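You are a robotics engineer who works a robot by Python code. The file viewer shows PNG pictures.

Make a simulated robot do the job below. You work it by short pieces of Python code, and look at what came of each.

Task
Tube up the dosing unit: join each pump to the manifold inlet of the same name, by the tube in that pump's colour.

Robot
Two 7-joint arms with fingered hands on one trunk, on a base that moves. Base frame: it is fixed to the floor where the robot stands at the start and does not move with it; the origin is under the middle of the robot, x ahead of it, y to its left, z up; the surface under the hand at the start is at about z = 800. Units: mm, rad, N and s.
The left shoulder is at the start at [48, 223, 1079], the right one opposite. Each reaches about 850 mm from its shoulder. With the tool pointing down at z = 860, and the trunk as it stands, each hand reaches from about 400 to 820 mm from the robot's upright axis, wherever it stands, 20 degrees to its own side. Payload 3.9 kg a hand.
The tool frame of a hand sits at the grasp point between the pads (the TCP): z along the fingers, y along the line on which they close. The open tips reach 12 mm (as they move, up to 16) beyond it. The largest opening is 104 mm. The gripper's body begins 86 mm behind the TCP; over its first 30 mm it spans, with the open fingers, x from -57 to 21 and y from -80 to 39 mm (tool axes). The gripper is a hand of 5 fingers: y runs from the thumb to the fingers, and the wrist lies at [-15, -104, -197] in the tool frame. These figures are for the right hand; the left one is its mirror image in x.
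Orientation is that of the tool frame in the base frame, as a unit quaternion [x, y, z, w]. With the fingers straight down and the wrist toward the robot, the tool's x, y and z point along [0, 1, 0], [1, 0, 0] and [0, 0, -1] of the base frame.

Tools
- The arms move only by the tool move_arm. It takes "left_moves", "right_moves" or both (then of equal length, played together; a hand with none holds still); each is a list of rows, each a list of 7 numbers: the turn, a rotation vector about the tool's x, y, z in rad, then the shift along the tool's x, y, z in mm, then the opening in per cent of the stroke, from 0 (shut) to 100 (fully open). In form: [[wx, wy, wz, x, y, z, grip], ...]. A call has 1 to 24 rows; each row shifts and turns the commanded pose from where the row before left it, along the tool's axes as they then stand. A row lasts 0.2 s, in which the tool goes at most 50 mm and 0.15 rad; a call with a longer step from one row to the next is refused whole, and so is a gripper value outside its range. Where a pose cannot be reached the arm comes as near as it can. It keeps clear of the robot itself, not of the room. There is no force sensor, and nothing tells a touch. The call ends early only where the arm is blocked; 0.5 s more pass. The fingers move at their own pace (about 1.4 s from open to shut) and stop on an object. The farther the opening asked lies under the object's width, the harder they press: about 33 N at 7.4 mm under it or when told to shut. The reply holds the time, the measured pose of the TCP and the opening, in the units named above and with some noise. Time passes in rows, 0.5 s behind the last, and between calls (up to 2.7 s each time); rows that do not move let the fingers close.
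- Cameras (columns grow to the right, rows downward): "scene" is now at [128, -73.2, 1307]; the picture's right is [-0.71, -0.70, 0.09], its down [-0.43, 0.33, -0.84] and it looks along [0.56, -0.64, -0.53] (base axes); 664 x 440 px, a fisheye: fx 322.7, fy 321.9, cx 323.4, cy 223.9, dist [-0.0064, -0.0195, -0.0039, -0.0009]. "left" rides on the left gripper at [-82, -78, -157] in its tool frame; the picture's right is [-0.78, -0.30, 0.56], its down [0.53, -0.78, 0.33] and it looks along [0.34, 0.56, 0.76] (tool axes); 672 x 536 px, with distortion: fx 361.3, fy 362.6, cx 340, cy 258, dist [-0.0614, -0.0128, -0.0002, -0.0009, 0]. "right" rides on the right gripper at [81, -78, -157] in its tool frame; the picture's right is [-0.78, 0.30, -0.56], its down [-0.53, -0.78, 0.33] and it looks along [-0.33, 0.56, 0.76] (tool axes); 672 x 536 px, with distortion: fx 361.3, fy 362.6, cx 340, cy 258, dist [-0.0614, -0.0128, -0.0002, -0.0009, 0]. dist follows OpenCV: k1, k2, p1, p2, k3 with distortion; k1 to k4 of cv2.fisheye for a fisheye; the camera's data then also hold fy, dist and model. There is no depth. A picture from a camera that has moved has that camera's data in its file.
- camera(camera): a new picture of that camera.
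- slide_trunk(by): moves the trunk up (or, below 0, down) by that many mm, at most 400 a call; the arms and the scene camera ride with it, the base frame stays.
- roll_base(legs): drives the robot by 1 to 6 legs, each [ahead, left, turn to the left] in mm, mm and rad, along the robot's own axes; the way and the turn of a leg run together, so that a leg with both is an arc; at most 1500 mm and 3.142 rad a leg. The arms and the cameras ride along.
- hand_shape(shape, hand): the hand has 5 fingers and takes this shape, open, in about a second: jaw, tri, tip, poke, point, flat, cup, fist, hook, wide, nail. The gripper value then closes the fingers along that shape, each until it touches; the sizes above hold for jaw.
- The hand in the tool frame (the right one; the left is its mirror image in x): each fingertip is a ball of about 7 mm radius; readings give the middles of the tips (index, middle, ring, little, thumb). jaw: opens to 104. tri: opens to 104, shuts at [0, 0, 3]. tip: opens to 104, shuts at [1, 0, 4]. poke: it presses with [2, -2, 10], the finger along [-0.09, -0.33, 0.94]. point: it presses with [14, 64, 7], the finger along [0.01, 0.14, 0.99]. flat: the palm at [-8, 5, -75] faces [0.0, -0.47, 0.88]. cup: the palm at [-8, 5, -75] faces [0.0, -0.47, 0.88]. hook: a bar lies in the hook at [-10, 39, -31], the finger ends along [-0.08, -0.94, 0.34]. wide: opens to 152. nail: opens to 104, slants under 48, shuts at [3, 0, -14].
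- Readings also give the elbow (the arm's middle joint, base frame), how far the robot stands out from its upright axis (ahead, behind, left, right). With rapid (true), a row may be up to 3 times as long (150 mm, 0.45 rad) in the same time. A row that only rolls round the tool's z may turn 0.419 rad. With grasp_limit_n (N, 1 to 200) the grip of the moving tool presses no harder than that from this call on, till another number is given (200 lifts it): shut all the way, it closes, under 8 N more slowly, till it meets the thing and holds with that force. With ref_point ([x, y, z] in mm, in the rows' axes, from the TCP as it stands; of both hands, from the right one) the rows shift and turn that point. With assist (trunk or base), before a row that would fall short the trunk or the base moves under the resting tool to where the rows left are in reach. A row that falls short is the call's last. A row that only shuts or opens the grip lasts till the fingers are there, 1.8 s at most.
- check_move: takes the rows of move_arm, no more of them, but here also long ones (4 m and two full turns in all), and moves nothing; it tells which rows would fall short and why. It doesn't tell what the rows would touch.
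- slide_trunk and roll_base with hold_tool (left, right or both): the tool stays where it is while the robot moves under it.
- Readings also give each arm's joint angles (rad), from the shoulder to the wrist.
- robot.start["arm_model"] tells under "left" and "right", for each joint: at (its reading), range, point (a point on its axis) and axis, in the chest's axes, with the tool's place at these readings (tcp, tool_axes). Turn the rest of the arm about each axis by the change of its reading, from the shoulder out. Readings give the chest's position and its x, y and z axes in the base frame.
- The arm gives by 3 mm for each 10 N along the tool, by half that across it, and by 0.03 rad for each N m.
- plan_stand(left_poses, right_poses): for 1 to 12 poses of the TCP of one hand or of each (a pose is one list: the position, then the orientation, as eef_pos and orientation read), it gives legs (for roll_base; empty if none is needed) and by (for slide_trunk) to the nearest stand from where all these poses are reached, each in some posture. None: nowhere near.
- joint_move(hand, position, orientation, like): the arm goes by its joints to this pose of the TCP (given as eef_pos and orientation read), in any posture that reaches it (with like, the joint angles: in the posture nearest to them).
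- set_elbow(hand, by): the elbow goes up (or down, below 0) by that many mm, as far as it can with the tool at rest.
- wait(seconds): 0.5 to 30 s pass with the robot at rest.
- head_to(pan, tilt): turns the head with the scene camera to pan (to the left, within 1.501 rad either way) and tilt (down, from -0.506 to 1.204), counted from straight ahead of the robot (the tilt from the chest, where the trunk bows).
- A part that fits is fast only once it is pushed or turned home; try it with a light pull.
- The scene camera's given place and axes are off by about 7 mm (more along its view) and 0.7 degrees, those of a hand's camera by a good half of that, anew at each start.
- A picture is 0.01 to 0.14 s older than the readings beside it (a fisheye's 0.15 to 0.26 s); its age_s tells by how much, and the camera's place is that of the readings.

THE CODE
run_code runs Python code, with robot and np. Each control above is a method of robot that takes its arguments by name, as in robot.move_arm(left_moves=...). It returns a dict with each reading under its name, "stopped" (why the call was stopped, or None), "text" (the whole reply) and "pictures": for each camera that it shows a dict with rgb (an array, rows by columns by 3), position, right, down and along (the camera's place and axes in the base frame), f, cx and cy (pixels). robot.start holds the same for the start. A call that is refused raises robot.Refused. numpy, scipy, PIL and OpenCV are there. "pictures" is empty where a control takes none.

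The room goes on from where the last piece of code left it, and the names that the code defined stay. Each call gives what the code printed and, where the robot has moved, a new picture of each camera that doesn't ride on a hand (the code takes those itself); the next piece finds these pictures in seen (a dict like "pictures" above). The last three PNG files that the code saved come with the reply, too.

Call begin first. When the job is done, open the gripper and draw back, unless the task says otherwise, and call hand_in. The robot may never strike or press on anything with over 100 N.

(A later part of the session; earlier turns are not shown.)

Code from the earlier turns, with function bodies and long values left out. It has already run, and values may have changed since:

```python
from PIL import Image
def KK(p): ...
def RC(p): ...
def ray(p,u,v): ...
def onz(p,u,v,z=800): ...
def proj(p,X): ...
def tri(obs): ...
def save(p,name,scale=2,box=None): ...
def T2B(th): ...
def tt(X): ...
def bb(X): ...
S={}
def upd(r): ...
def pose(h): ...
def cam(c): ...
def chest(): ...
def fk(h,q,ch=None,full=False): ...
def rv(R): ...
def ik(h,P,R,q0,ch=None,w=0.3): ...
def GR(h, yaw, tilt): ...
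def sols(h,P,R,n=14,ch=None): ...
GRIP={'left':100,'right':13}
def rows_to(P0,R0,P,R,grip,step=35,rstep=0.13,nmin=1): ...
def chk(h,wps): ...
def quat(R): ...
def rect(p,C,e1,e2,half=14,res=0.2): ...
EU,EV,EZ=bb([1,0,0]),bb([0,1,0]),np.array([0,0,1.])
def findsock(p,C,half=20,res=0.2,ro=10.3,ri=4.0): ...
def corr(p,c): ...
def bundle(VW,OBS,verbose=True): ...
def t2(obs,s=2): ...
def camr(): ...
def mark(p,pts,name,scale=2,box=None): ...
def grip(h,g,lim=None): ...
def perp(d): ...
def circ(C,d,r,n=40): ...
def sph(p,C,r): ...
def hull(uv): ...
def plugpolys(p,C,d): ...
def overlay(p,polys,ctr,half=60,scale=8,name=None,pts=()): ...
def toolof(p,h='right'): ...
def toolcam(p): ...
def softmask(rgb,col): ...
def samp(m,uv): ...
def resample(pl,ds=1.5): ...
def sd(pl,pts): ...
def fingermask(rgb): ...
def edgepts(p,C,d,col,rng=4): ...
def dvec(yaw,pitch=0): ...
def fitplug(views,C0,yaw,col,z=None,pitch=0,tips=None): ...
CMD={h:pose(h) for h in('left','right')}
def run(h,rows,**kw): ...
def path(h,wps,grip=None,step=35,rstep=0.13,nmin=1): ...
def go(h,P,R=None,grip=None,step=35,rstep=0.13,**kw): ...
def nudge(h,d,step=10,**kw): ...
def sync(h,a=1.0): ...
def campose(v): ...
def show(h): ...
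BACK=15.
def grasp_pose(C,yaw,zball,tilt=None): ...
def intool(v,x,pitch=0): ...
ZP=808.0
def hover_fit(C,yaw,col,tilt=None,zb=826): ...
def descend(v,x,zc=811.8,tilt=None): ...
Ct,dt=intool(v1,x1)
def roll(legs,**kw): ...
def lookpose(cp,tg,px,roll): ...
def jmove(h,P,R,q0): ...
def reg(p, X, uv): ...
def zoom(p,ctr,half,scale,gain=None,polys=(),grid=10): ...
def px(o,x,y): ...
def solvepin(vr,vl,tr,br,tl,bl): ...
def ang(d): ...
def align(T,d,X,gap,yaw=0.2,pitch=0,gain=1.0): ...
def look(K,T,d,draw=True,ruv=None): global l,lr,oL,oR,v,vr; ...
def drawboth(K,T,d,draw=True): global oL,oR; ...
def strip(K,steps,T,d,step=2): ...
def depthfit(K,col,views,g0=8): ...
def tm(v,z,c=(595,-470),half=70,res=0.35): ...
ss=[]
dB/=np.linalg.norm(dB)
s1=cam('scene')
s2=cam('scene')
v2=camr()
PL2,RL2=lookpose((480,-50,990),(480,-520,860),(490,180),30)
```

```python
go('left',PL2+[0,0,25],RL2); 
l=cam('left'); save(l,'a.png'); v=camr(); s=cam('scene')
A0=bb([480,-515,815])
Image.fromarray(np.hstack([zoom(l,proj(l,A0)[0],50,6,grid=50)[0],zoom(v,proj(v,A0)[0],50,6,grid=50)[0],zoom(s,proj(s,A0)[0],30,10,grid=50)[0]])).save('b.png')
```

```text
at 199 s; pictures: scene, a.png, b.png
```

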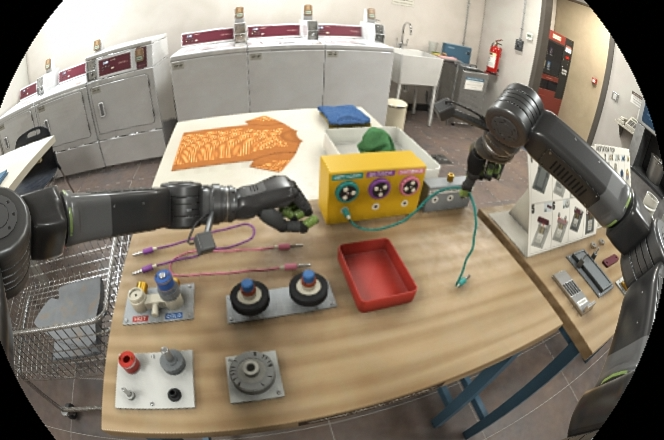

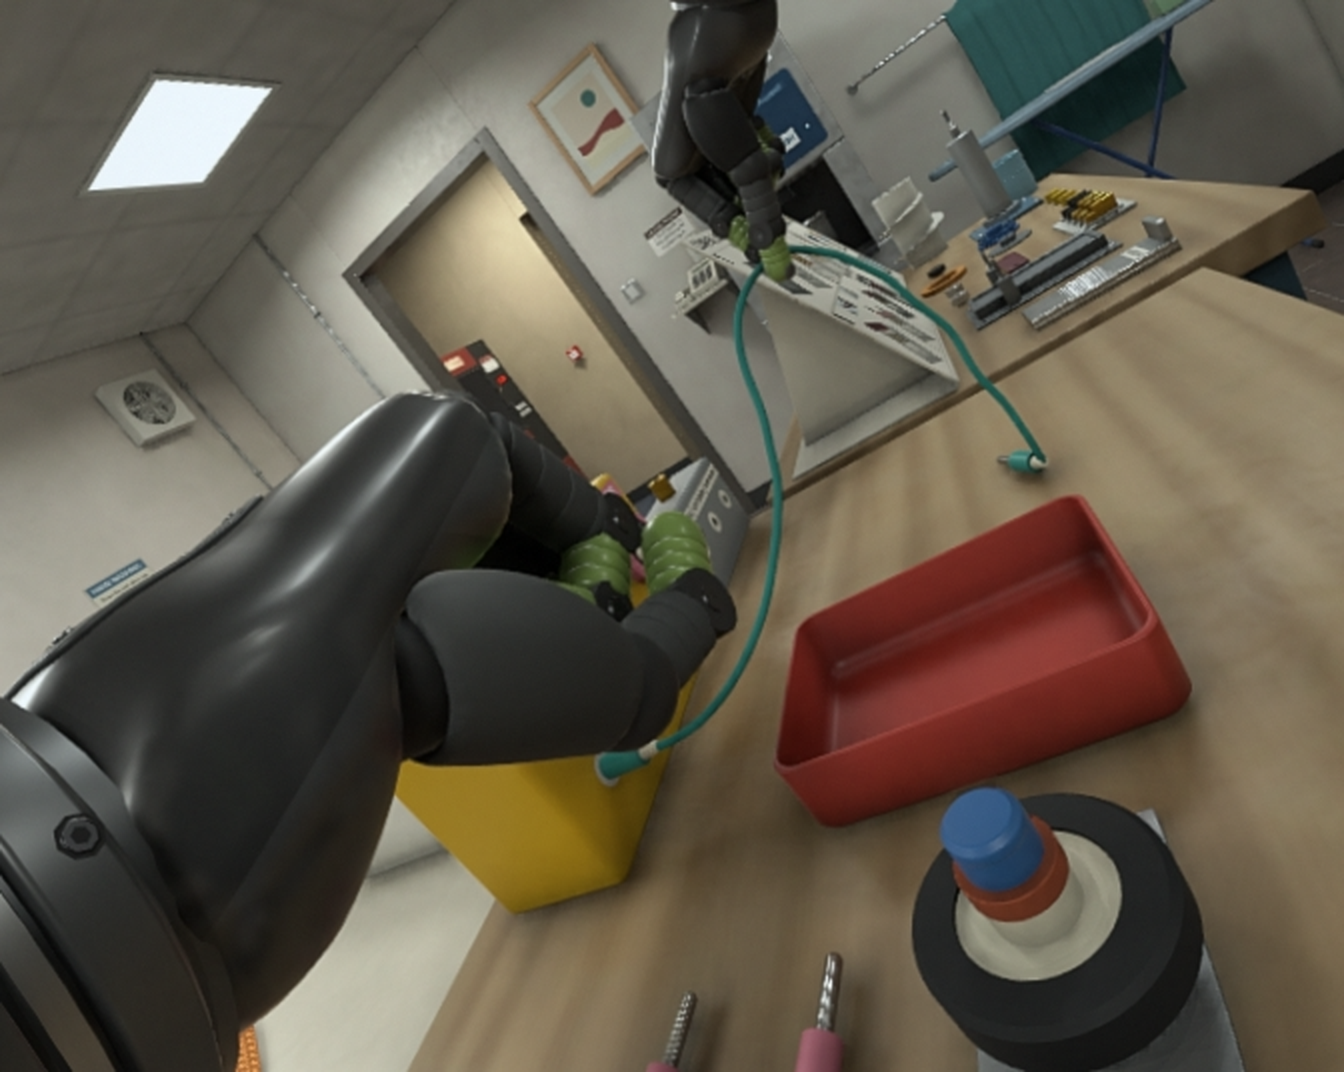

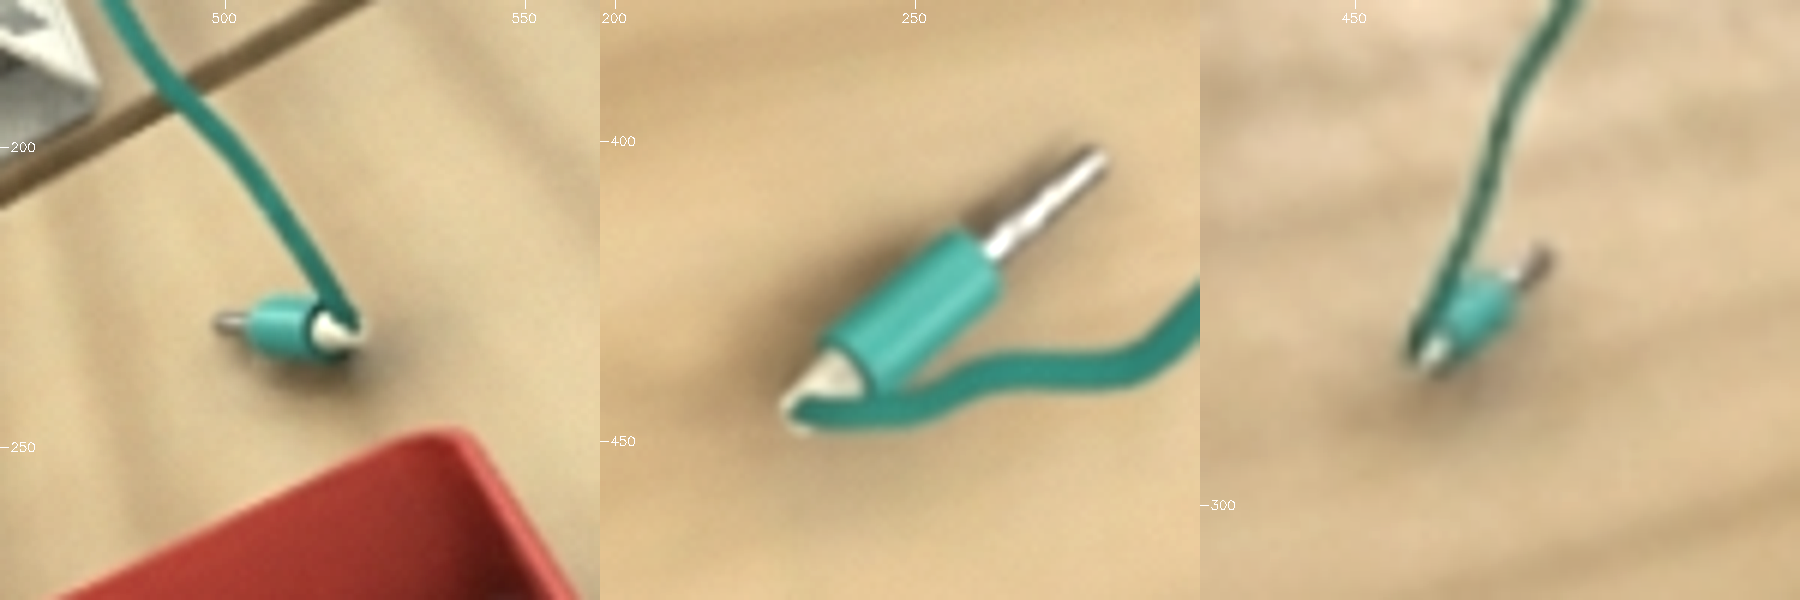

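```python
def both(name='a.png',box=(320,110,560,350)):
    s=cam('scene'); l=cam('left')
    a=np.array(Image.fromarray(s['rgb']).crop(box).resize((720,720),Image.BICUBIC)); b=np.array(Image.fromarray(l['rgb']).crop((272,0,672,400)).resize((720,720),Image.BICUBIC))
    Image.fromarray(np.hstack([a,b])).save(name); return s,l
go('right',bb([600,-480,1045]),GR('right',80,0),step=12,rstep=0.08); show('right'); both('a.png')
go('right',bb([635,-470,1075]),GR('right',105,0),step=12,rstep=0.08); show('right'); upd(robot.wait(seconds=1)); s,l=both('b.png')
```

```text
right pos [ 601.7 -479.1 1045.2] cmd [ 600. -480. 1045.] rot err mrad [-2.   3.5 -0.4] w 0.0 q [2.0, 1.02, -1.5, 1.41, 1.33, -1.37, 0.56] elbow [ 225.5 -570.  1137.4]
right pos [ 637.1 -470.  1074.2] cmd [ 635. -470. 1075.] rot err mrad [0.3 5.6 2.2] w 0.0 q [1.98, 0.87, -1.38, 1.04, 1.58, -1.36, -0.08] elbow [ 261.2 -539.1 1145.9]
at 206 s; pictures: scene, a.png, b.png
```

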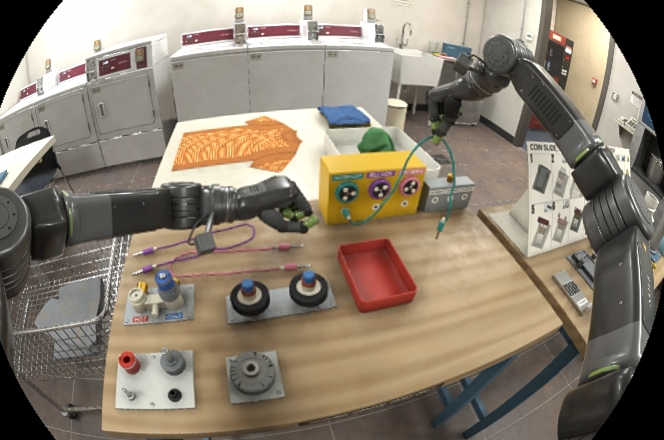

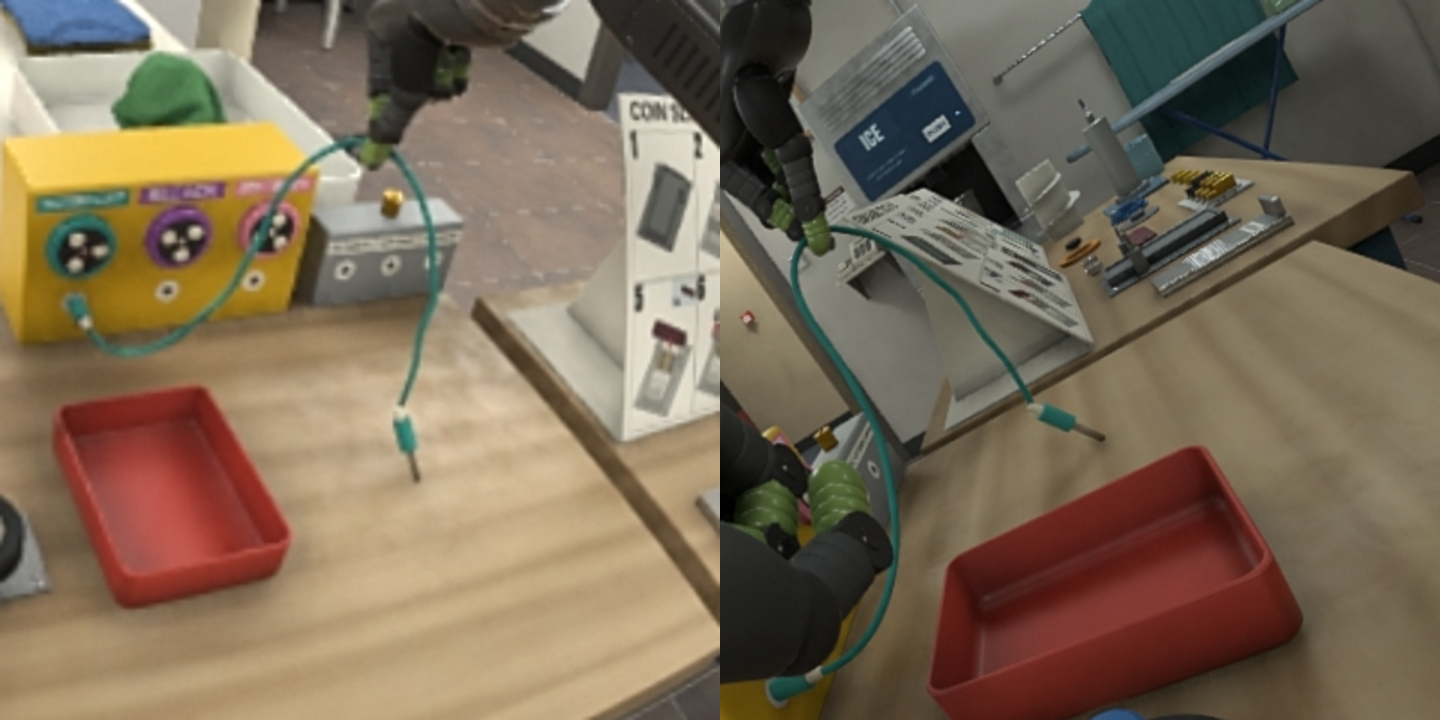

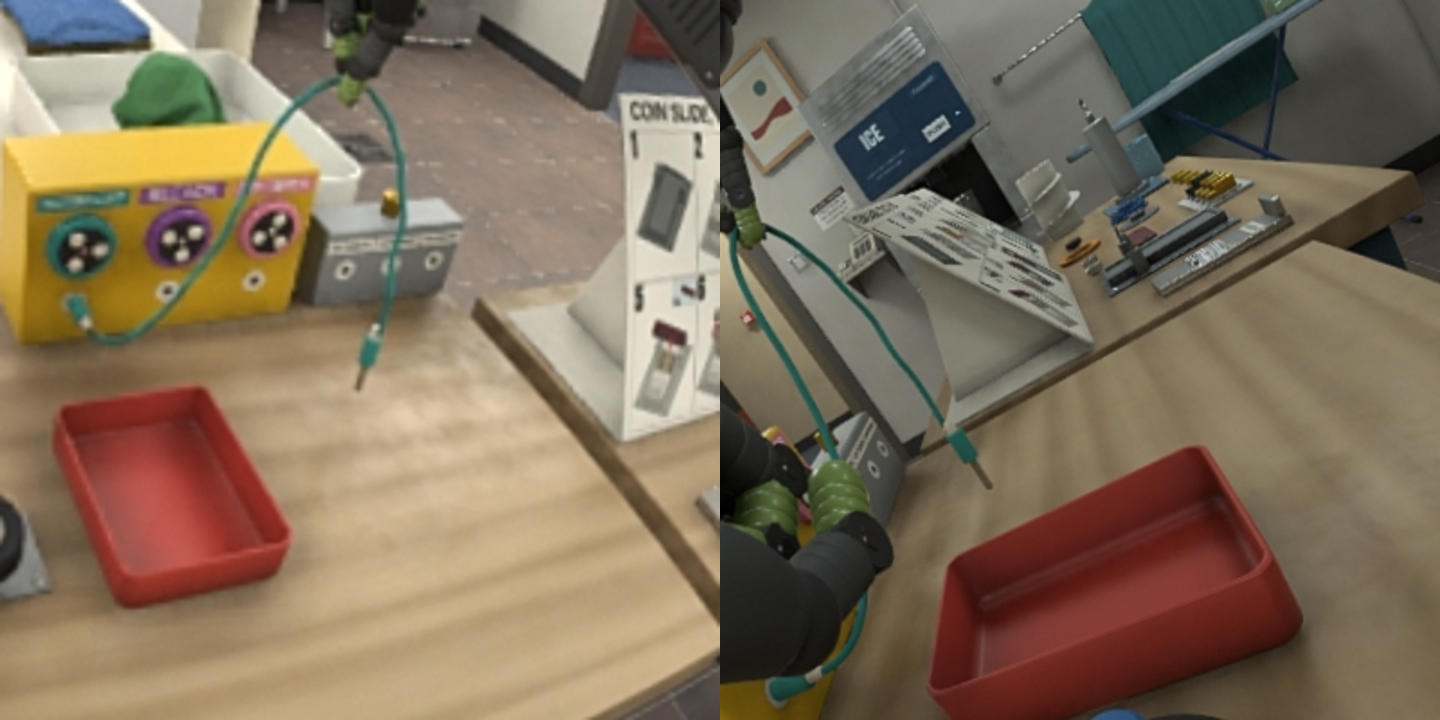

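```python
print(t2([(s,320+358/3,110+390/3),(l,272+(990-720)/1.8,487/1.8)],1))
go('right',bb([628,-472,1055]),step=8)
go('right',bb([590,-485,1020]),step=8); both('a.png')
go('right',bb([545,-495,985]),step=8); show('right'); s,l=both('b.png')
```

```text
(array([ 614.5, -521.5,  815.8]), array([0.5, 0.5]))
right pos [ 545.2 -494.4  983.5] cmd [ 545. -495.  985.] rot err mrad [0.3 5.6 5. ] w 0.0 q [1.81, 1.26, -1.38, 1.57, 1.57, -1.22, 0.07] elbow [ 164.3 -608.8 1096.6]
at 215 s; pictures: scene, a.png, b.png
```

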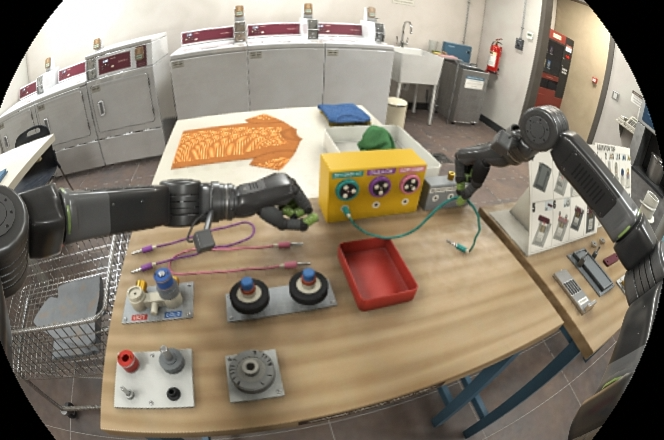

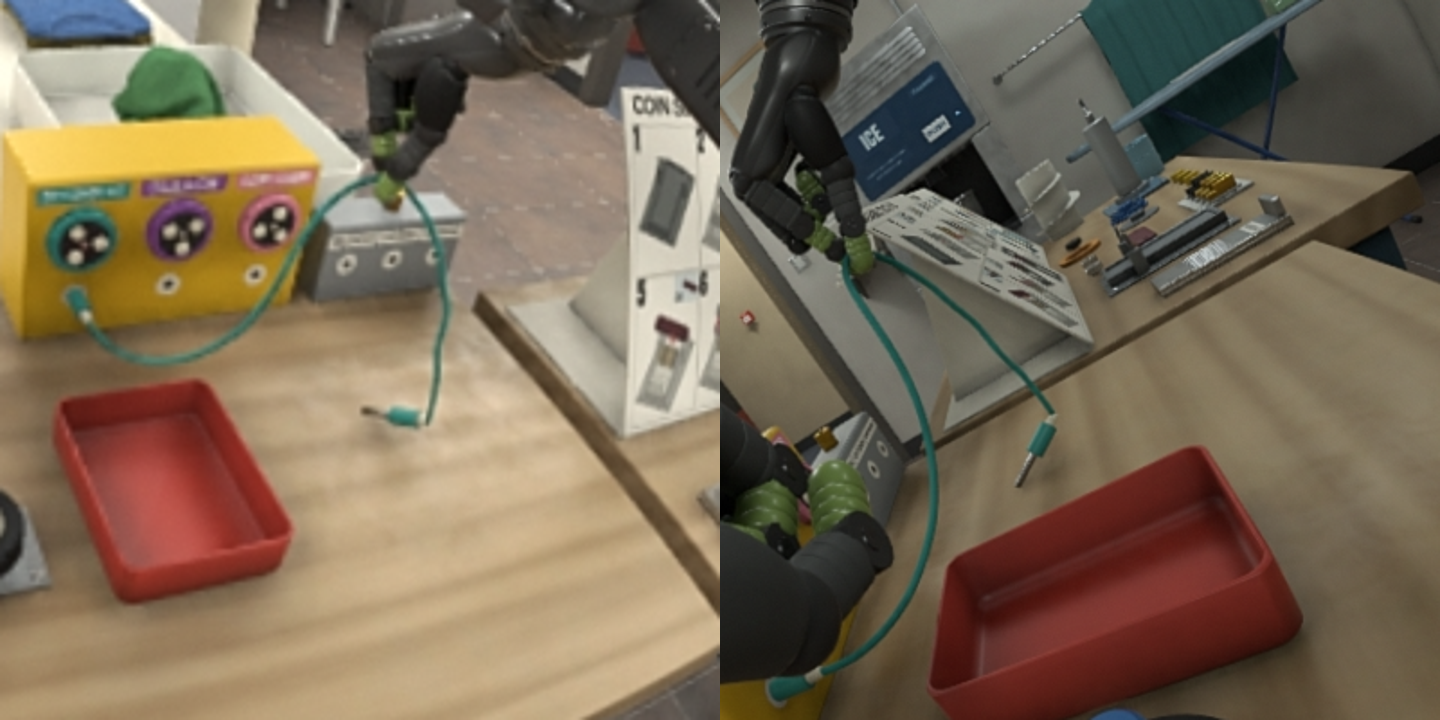

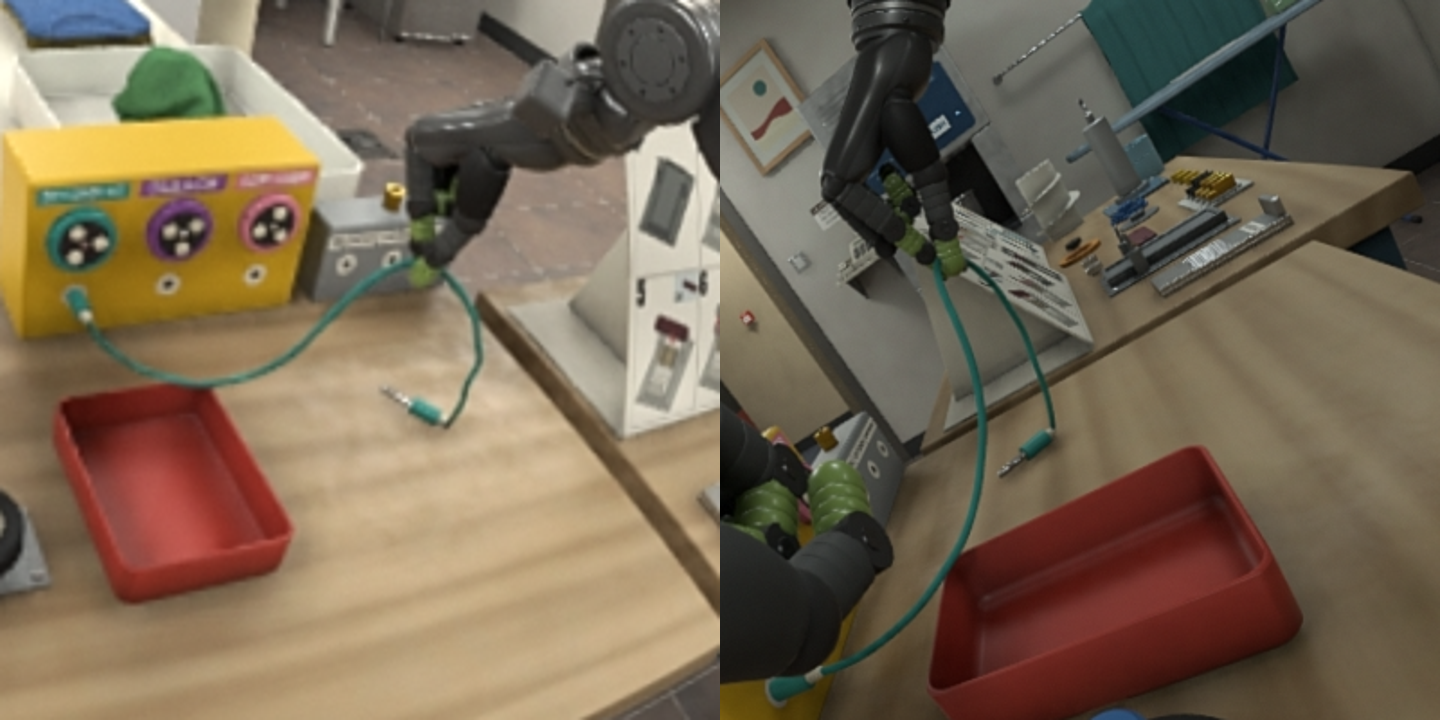

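```python
go('right',bb([485,-475,915]),GR('right',105,0),step=10)
go('right',bb([455,-470,835]),GR('right',100,0),step=10); show('right'); both('a.png')
grip('right',35,8); upd(robot.wait(seconds=0.5))
nudge('right',[0,0,40],step=10); s,l=both('b.png'); save(camr(),'c.png')
```

```text
right pos [ 455.4 -469.8  834.6] cmd [ 455. -470.  835.] rot err mrad [ 0.3  2.8 -5.7] w 0.0 q [1.5, 1.53, -1.51, 2.02, 1.25, -0.84, 0.43] elbow [  79.6 -627.  1071.6]
width 37.5 [[0.2, 26.3, 4.1], [-9.3, -3.9, -47.2], [-25.3, -7.1, -56.1], [-36.6, -7.6, -63.4], [-0.6, -26.0, 3.2]]
at 223 s; pictures: scene, a.png, b.png, c.png
```

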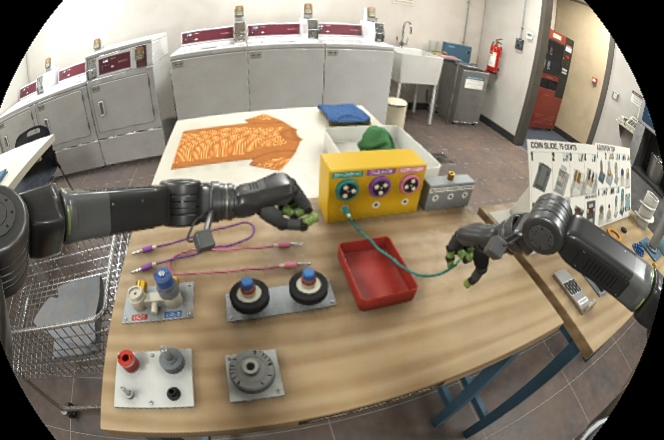

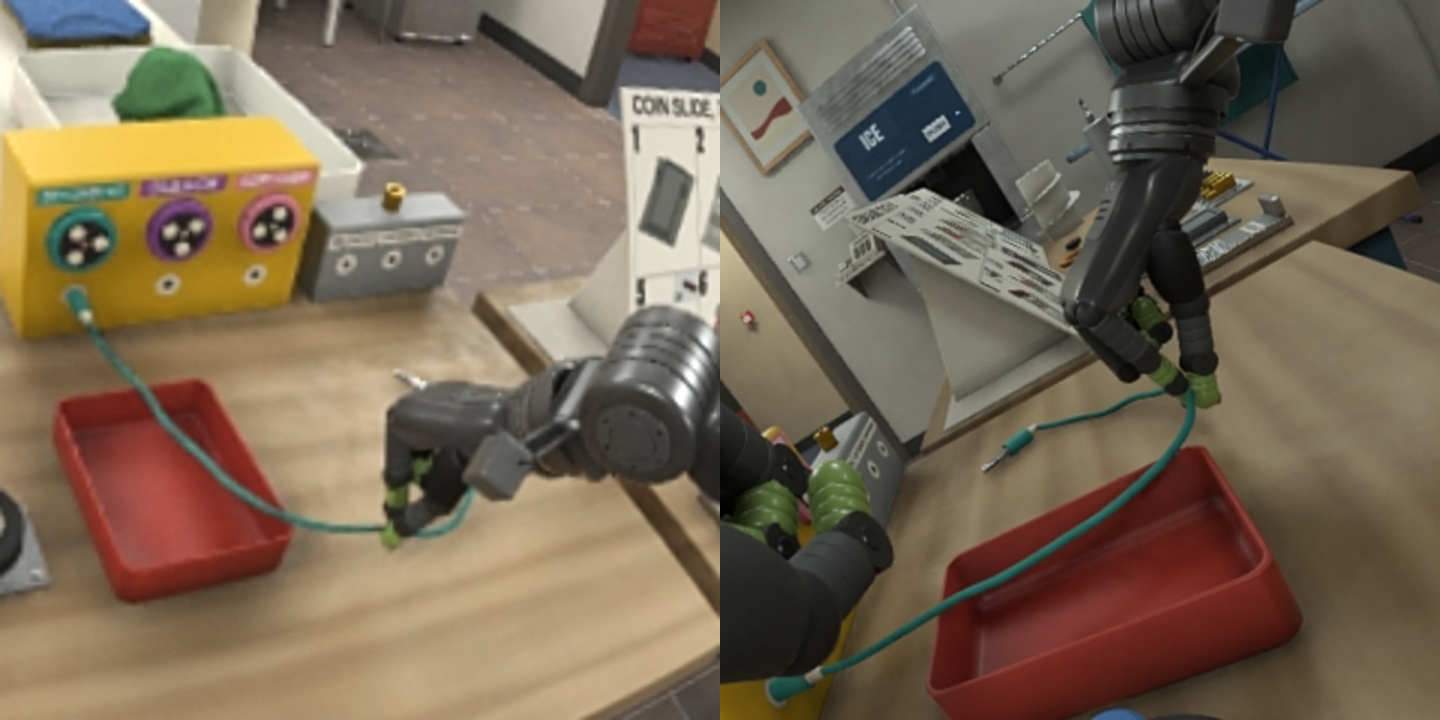

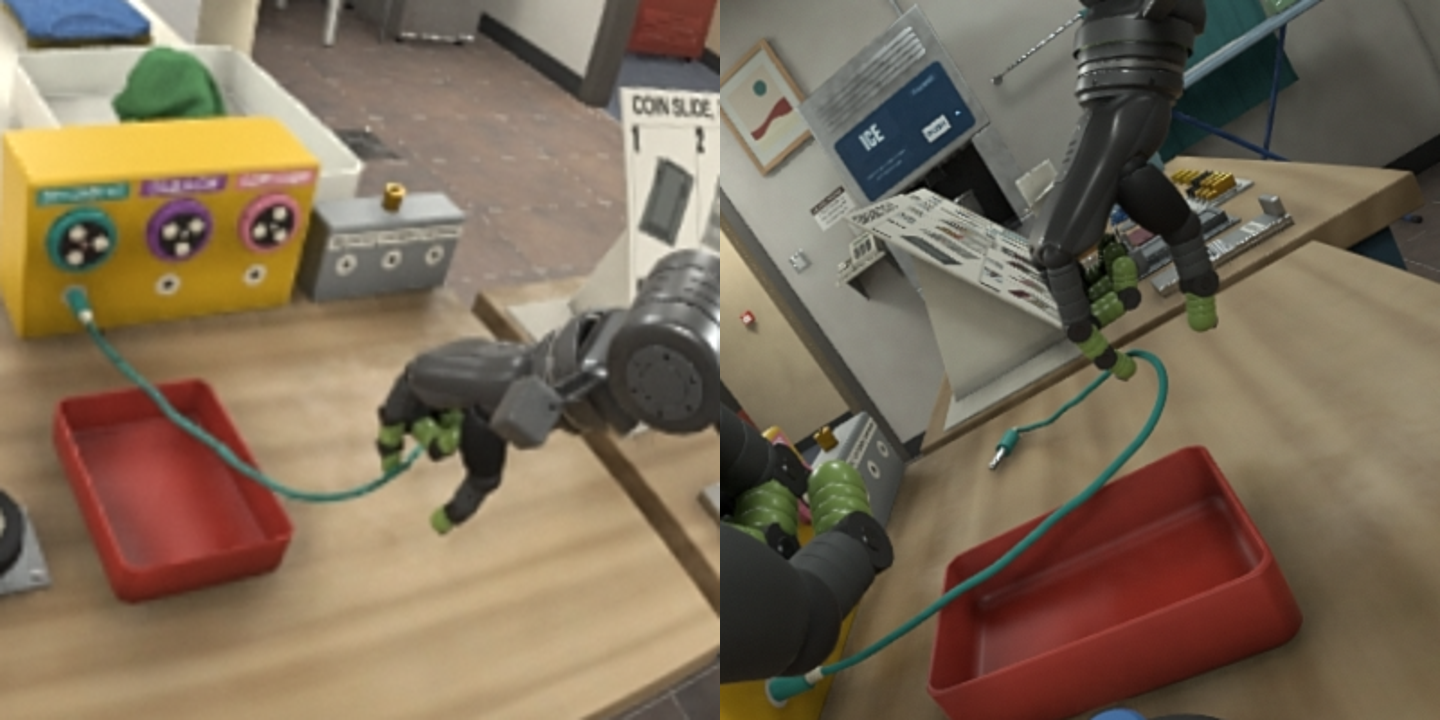

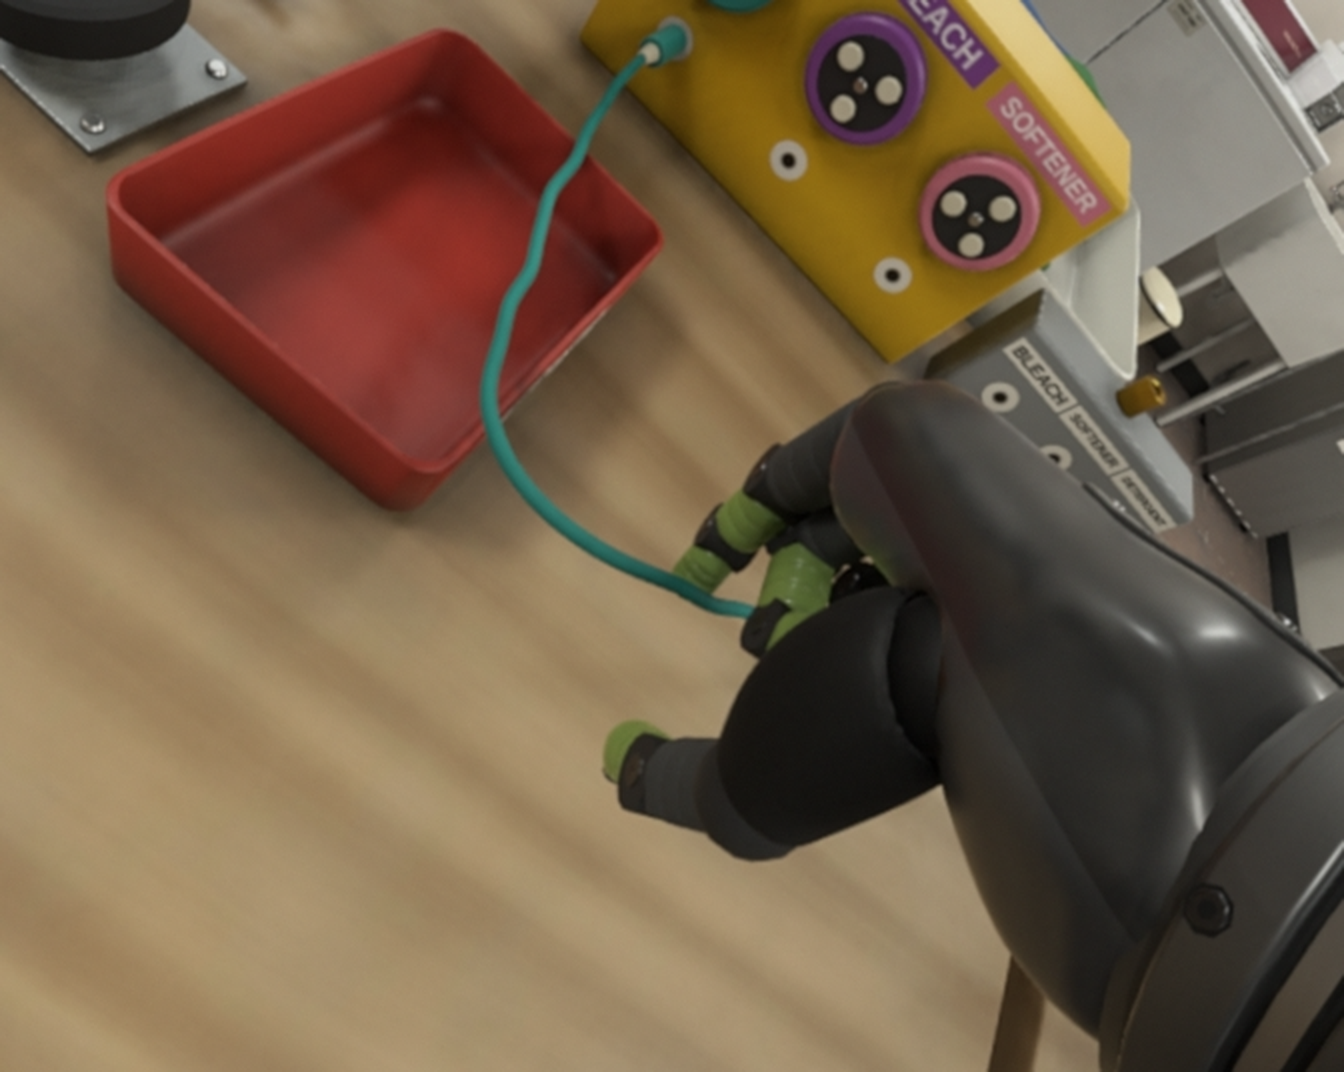

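```python
nudge('right',[0,0,-20],step=10)
grip('right',85); upd(robot.wait(seconds=0.5))
nudge('right',[15,0,5],step=10); v1=camr()
nudge('right',[0,0,45],step=10); s,l=both('b.png'); save(camr(),'c.png')
```

```text
width 89.3 [[-0.2, 50.6, 4.1], [-9.3, -3.4, -46.6], [-26.0, -7.1, -55.2], [-35.7, -8.3, -62.5], [0.1, -52.2, 3.5]]
at 227 s; pictures: scene, b.png, c.png
```

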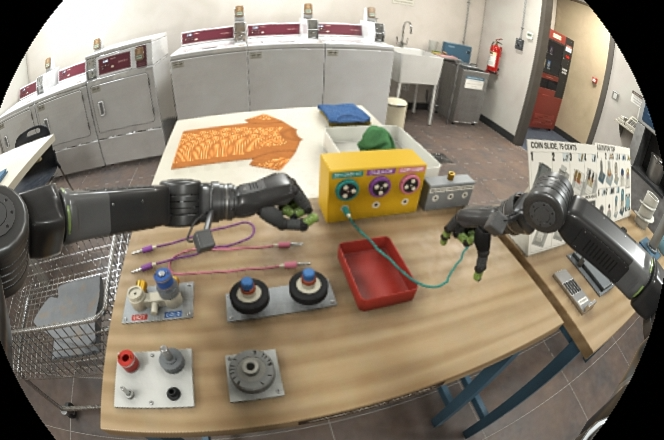

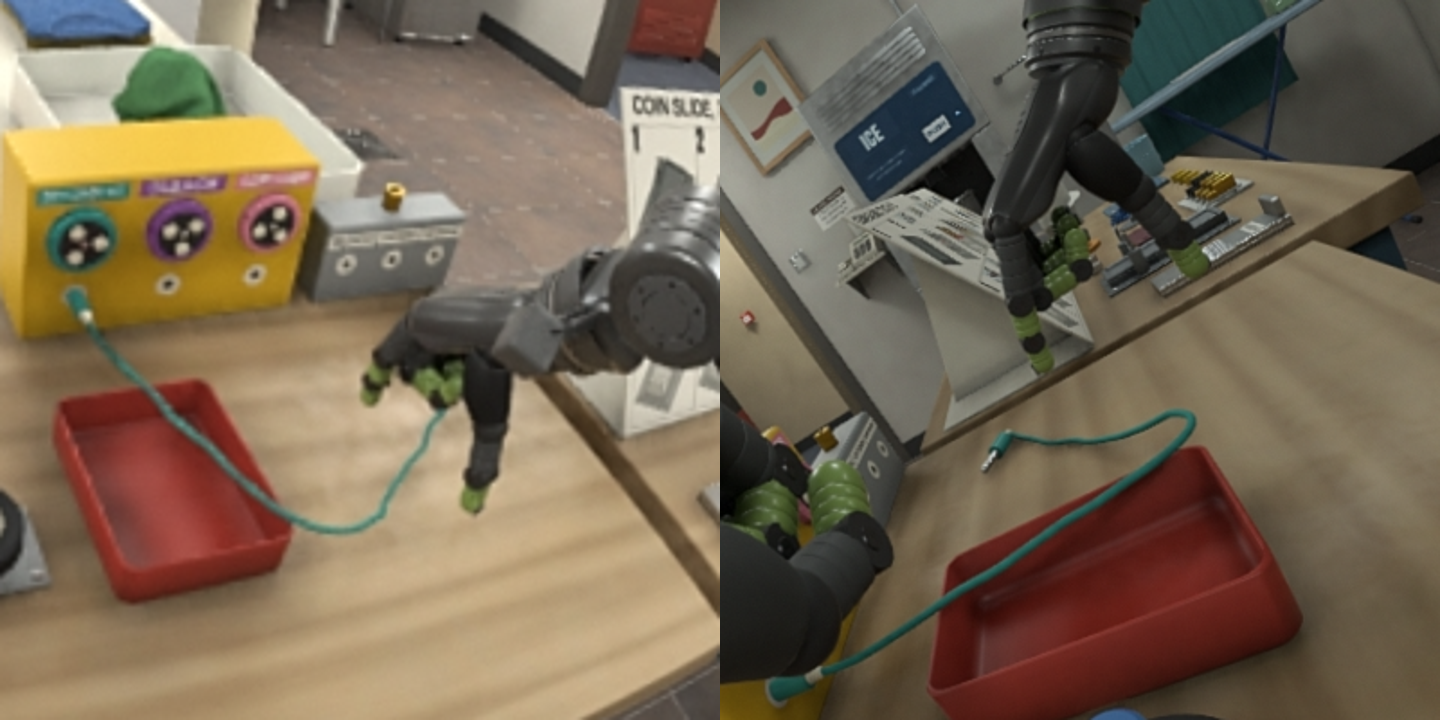

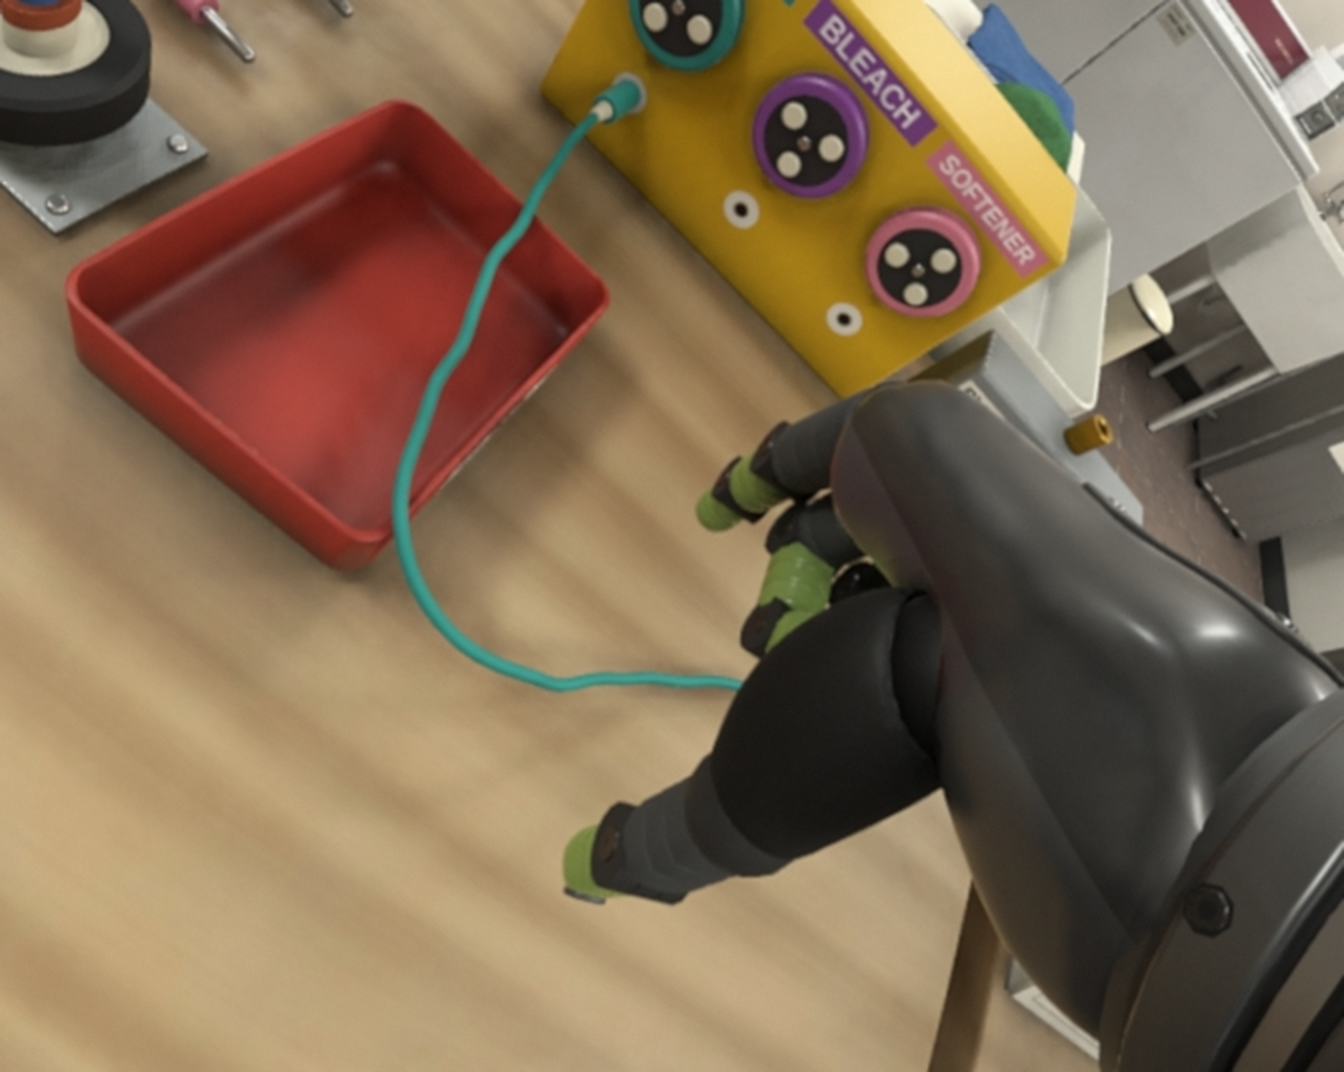

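```python
go('right',bb([540,-420,930]),GR('right',70,15),grip=27)
roll([[0,-170,0]])
go('right',bb([600,-575,890]),GR('right',55,25)); show('right')
v=camr(); save(v,'a.png')
Image.fromarray(rect(v,bb((630,-560,ZP)),-EV,-EU,80,0.2)[0]).save('b.png')
```

```text
base [  -1.  -247.7    0. ] -0.369
right pos [ 601.7 -575.7  889.1] cmd [ 600. -575.  890.] rot err mrad [-6.3  0.2  0.1] w 28.7 q [1.48, 1.12, -1.32, 1.78, 0.92, -1.09, 1.52] elbow [ 205.5 -756.3 1046.5]
at 232 s; pictures: scene, a.png, b.png
```

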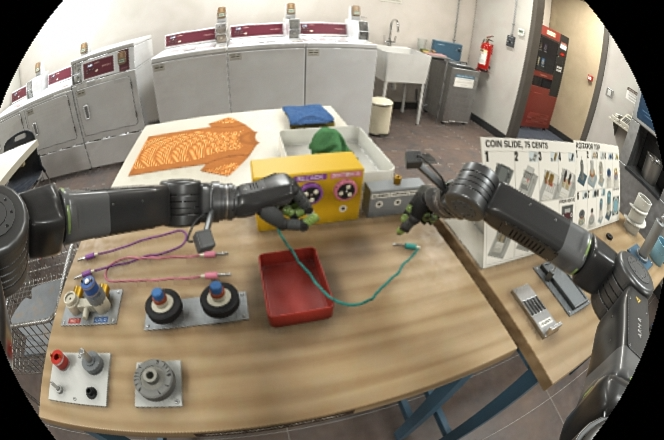

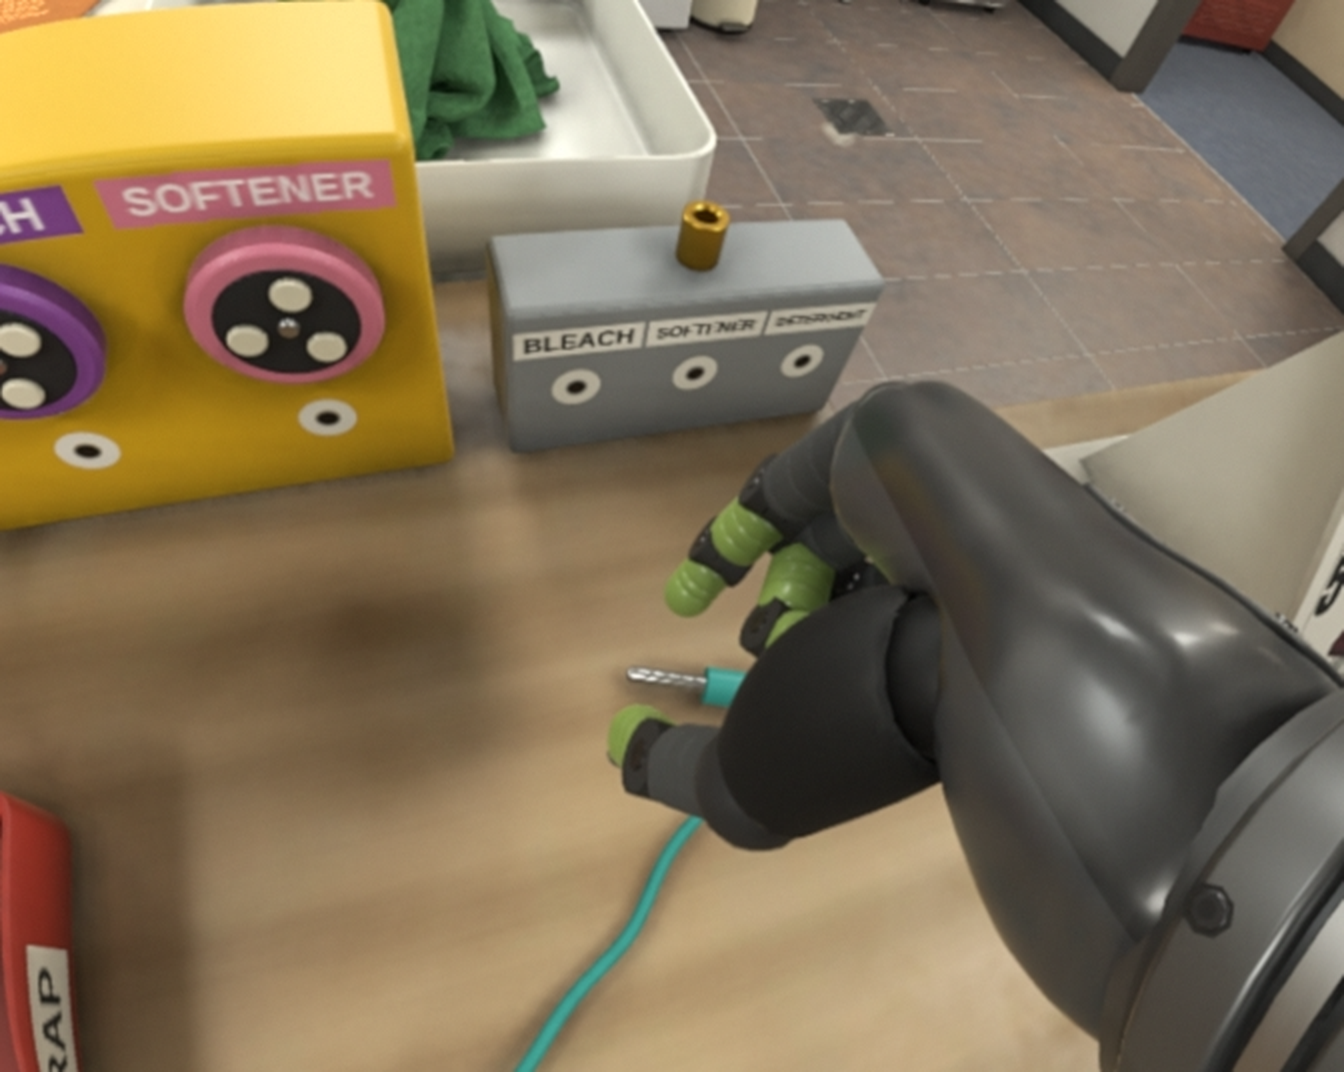

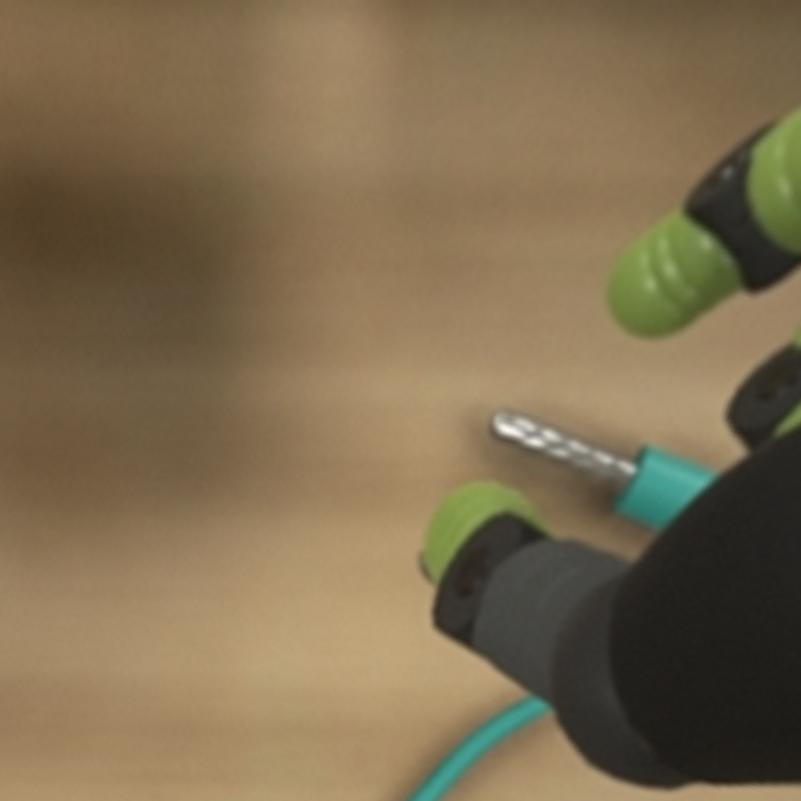

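```python
LB=25.5
v,x=hover_fit((614,-606.4),68,'teal',zb=828); show('right')
overlay(v,plugpolys(v,bb(x[:3]),dvec(x[3])),(310,330),85,5,'a.png');
```

```text
fit [ 614.7 -607.4  808.    67.6] n [49] rms 0.28 mean -0.10
right pos [ 610.  -624.3  831.7] cmd [ 608.  -622.3  830.9] rot err mrad [-7.   3.   6.3] w 28.7 q [1.36, 1.18, -1.34, 1.57, 1.17, -0.75, 1.05] elbow [ 184.9 -767.6 1033.3]
crop origin 225 245 scale 5
at 233 s; pictures: scene, a.png
```

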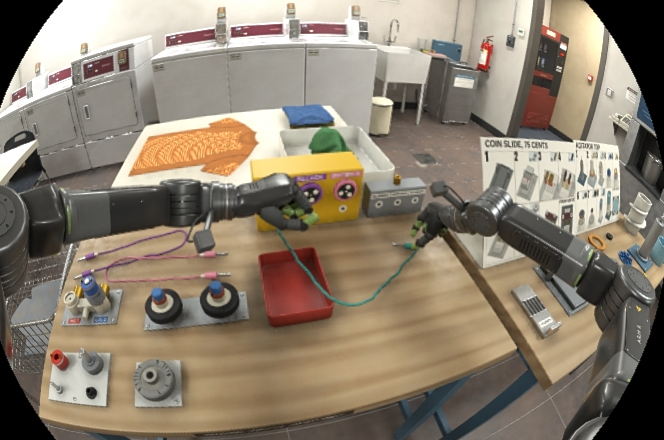

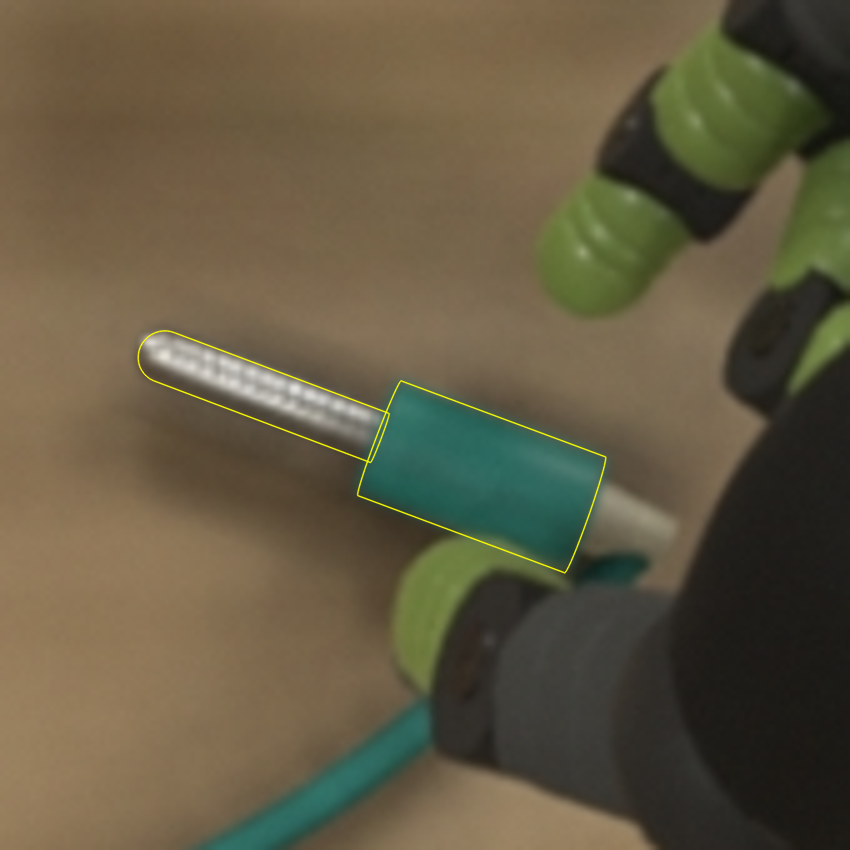

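```python
def pick(v,x,col,back=15,op=25,zc=811.8,lift=10):
    global BACK,Ct,dt
    BACK=back
    if op!=GRIP['right']: grip('right',op)
    descend(v,x,zc)
    v0=camr(); x0=fitplug([v0],x[:3],x[3],col,z=ZP); print('in tool',intool(v0,x0)); show('right'); print(S['right_fingertips'])
    grip('right',0,7); upd(robot.wait(seconds=0.5))
    v1=camr(); x1=fitplug([v1],x0[:3],x0[3],col,z=ZP); Ct,dt=intool(v1,x1); print('in tool',Ct,np.round(dt,3).tolist())
    nudge('right',[0,0,lift],step=3); v2=camr(); print(S['right_fingertips'],S['right_grip_width'])
    Image.fromarray(np.hstack([zoom(v,(310,330),70,4,polys=plugpolys(toolcam(v),Ct,dt),grid=50)[0] for v in (v0,v1,v2)])).save('a.png')
pick(v,x,'teal',back=11,op=23)
```

```text
width 20.9 [[-0.4, 17.8, 4.2], [-9.5, -3.4, -46.9], [-25.7, -7.7, -55.1], [-37.0, -7.7, -61.9], [-0.2, -18.5, 3.4]]
offset [ 0.4 -1.6  0.8]
fit [ 614.4 -606.3  808.    66.5] n [45] rms 0.35 mean -0.20
in tool (array([10.4, -2.1,  9.8]), array([0.9, 0. , 0.4]))
right pos [ 610.9 -619.8  813.1] cmd [ 609.8 -618.5  811.8] rot err mrad [-5.6  2.2 -0.9] w 22.7 q [1.36, 1.16, -1.39, 1.55, 1.14, -0.7, 1.08] elbow [ 189.6 -764.3 1030. ]
[[1.5, 18.7, 3.8], [-9.5, -3.4, -46.9], [-25.7, -7.7, -55.1], [-36.7, -8.4, -60.7], [-0.3, -20.3, 2.3]]
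width 7.9 [[1.1, 8.6, 3.4], [-9.3, -3.9, -49.4], [-24.6, -8.0, -57.7], [-36.0, -8.2, -64.3], [0.6, -15.0, 2.8]]
fit [ 612.5 -605.   808.    67.2] n [29] rms 0.37 mean -0.24
in tool [10.6 -4.   9.7] [0.905, 0.004, 0.427]
[[1.0, 9.2, 4.3], [-9.0, -3.6, -55.2], [-24.6, -5.6, -62.3], [-37.5, -6.9, -68.7], [0.6, -15.0, 2.8]] 8.3
at 238 s; pictures: scene, a.png
```

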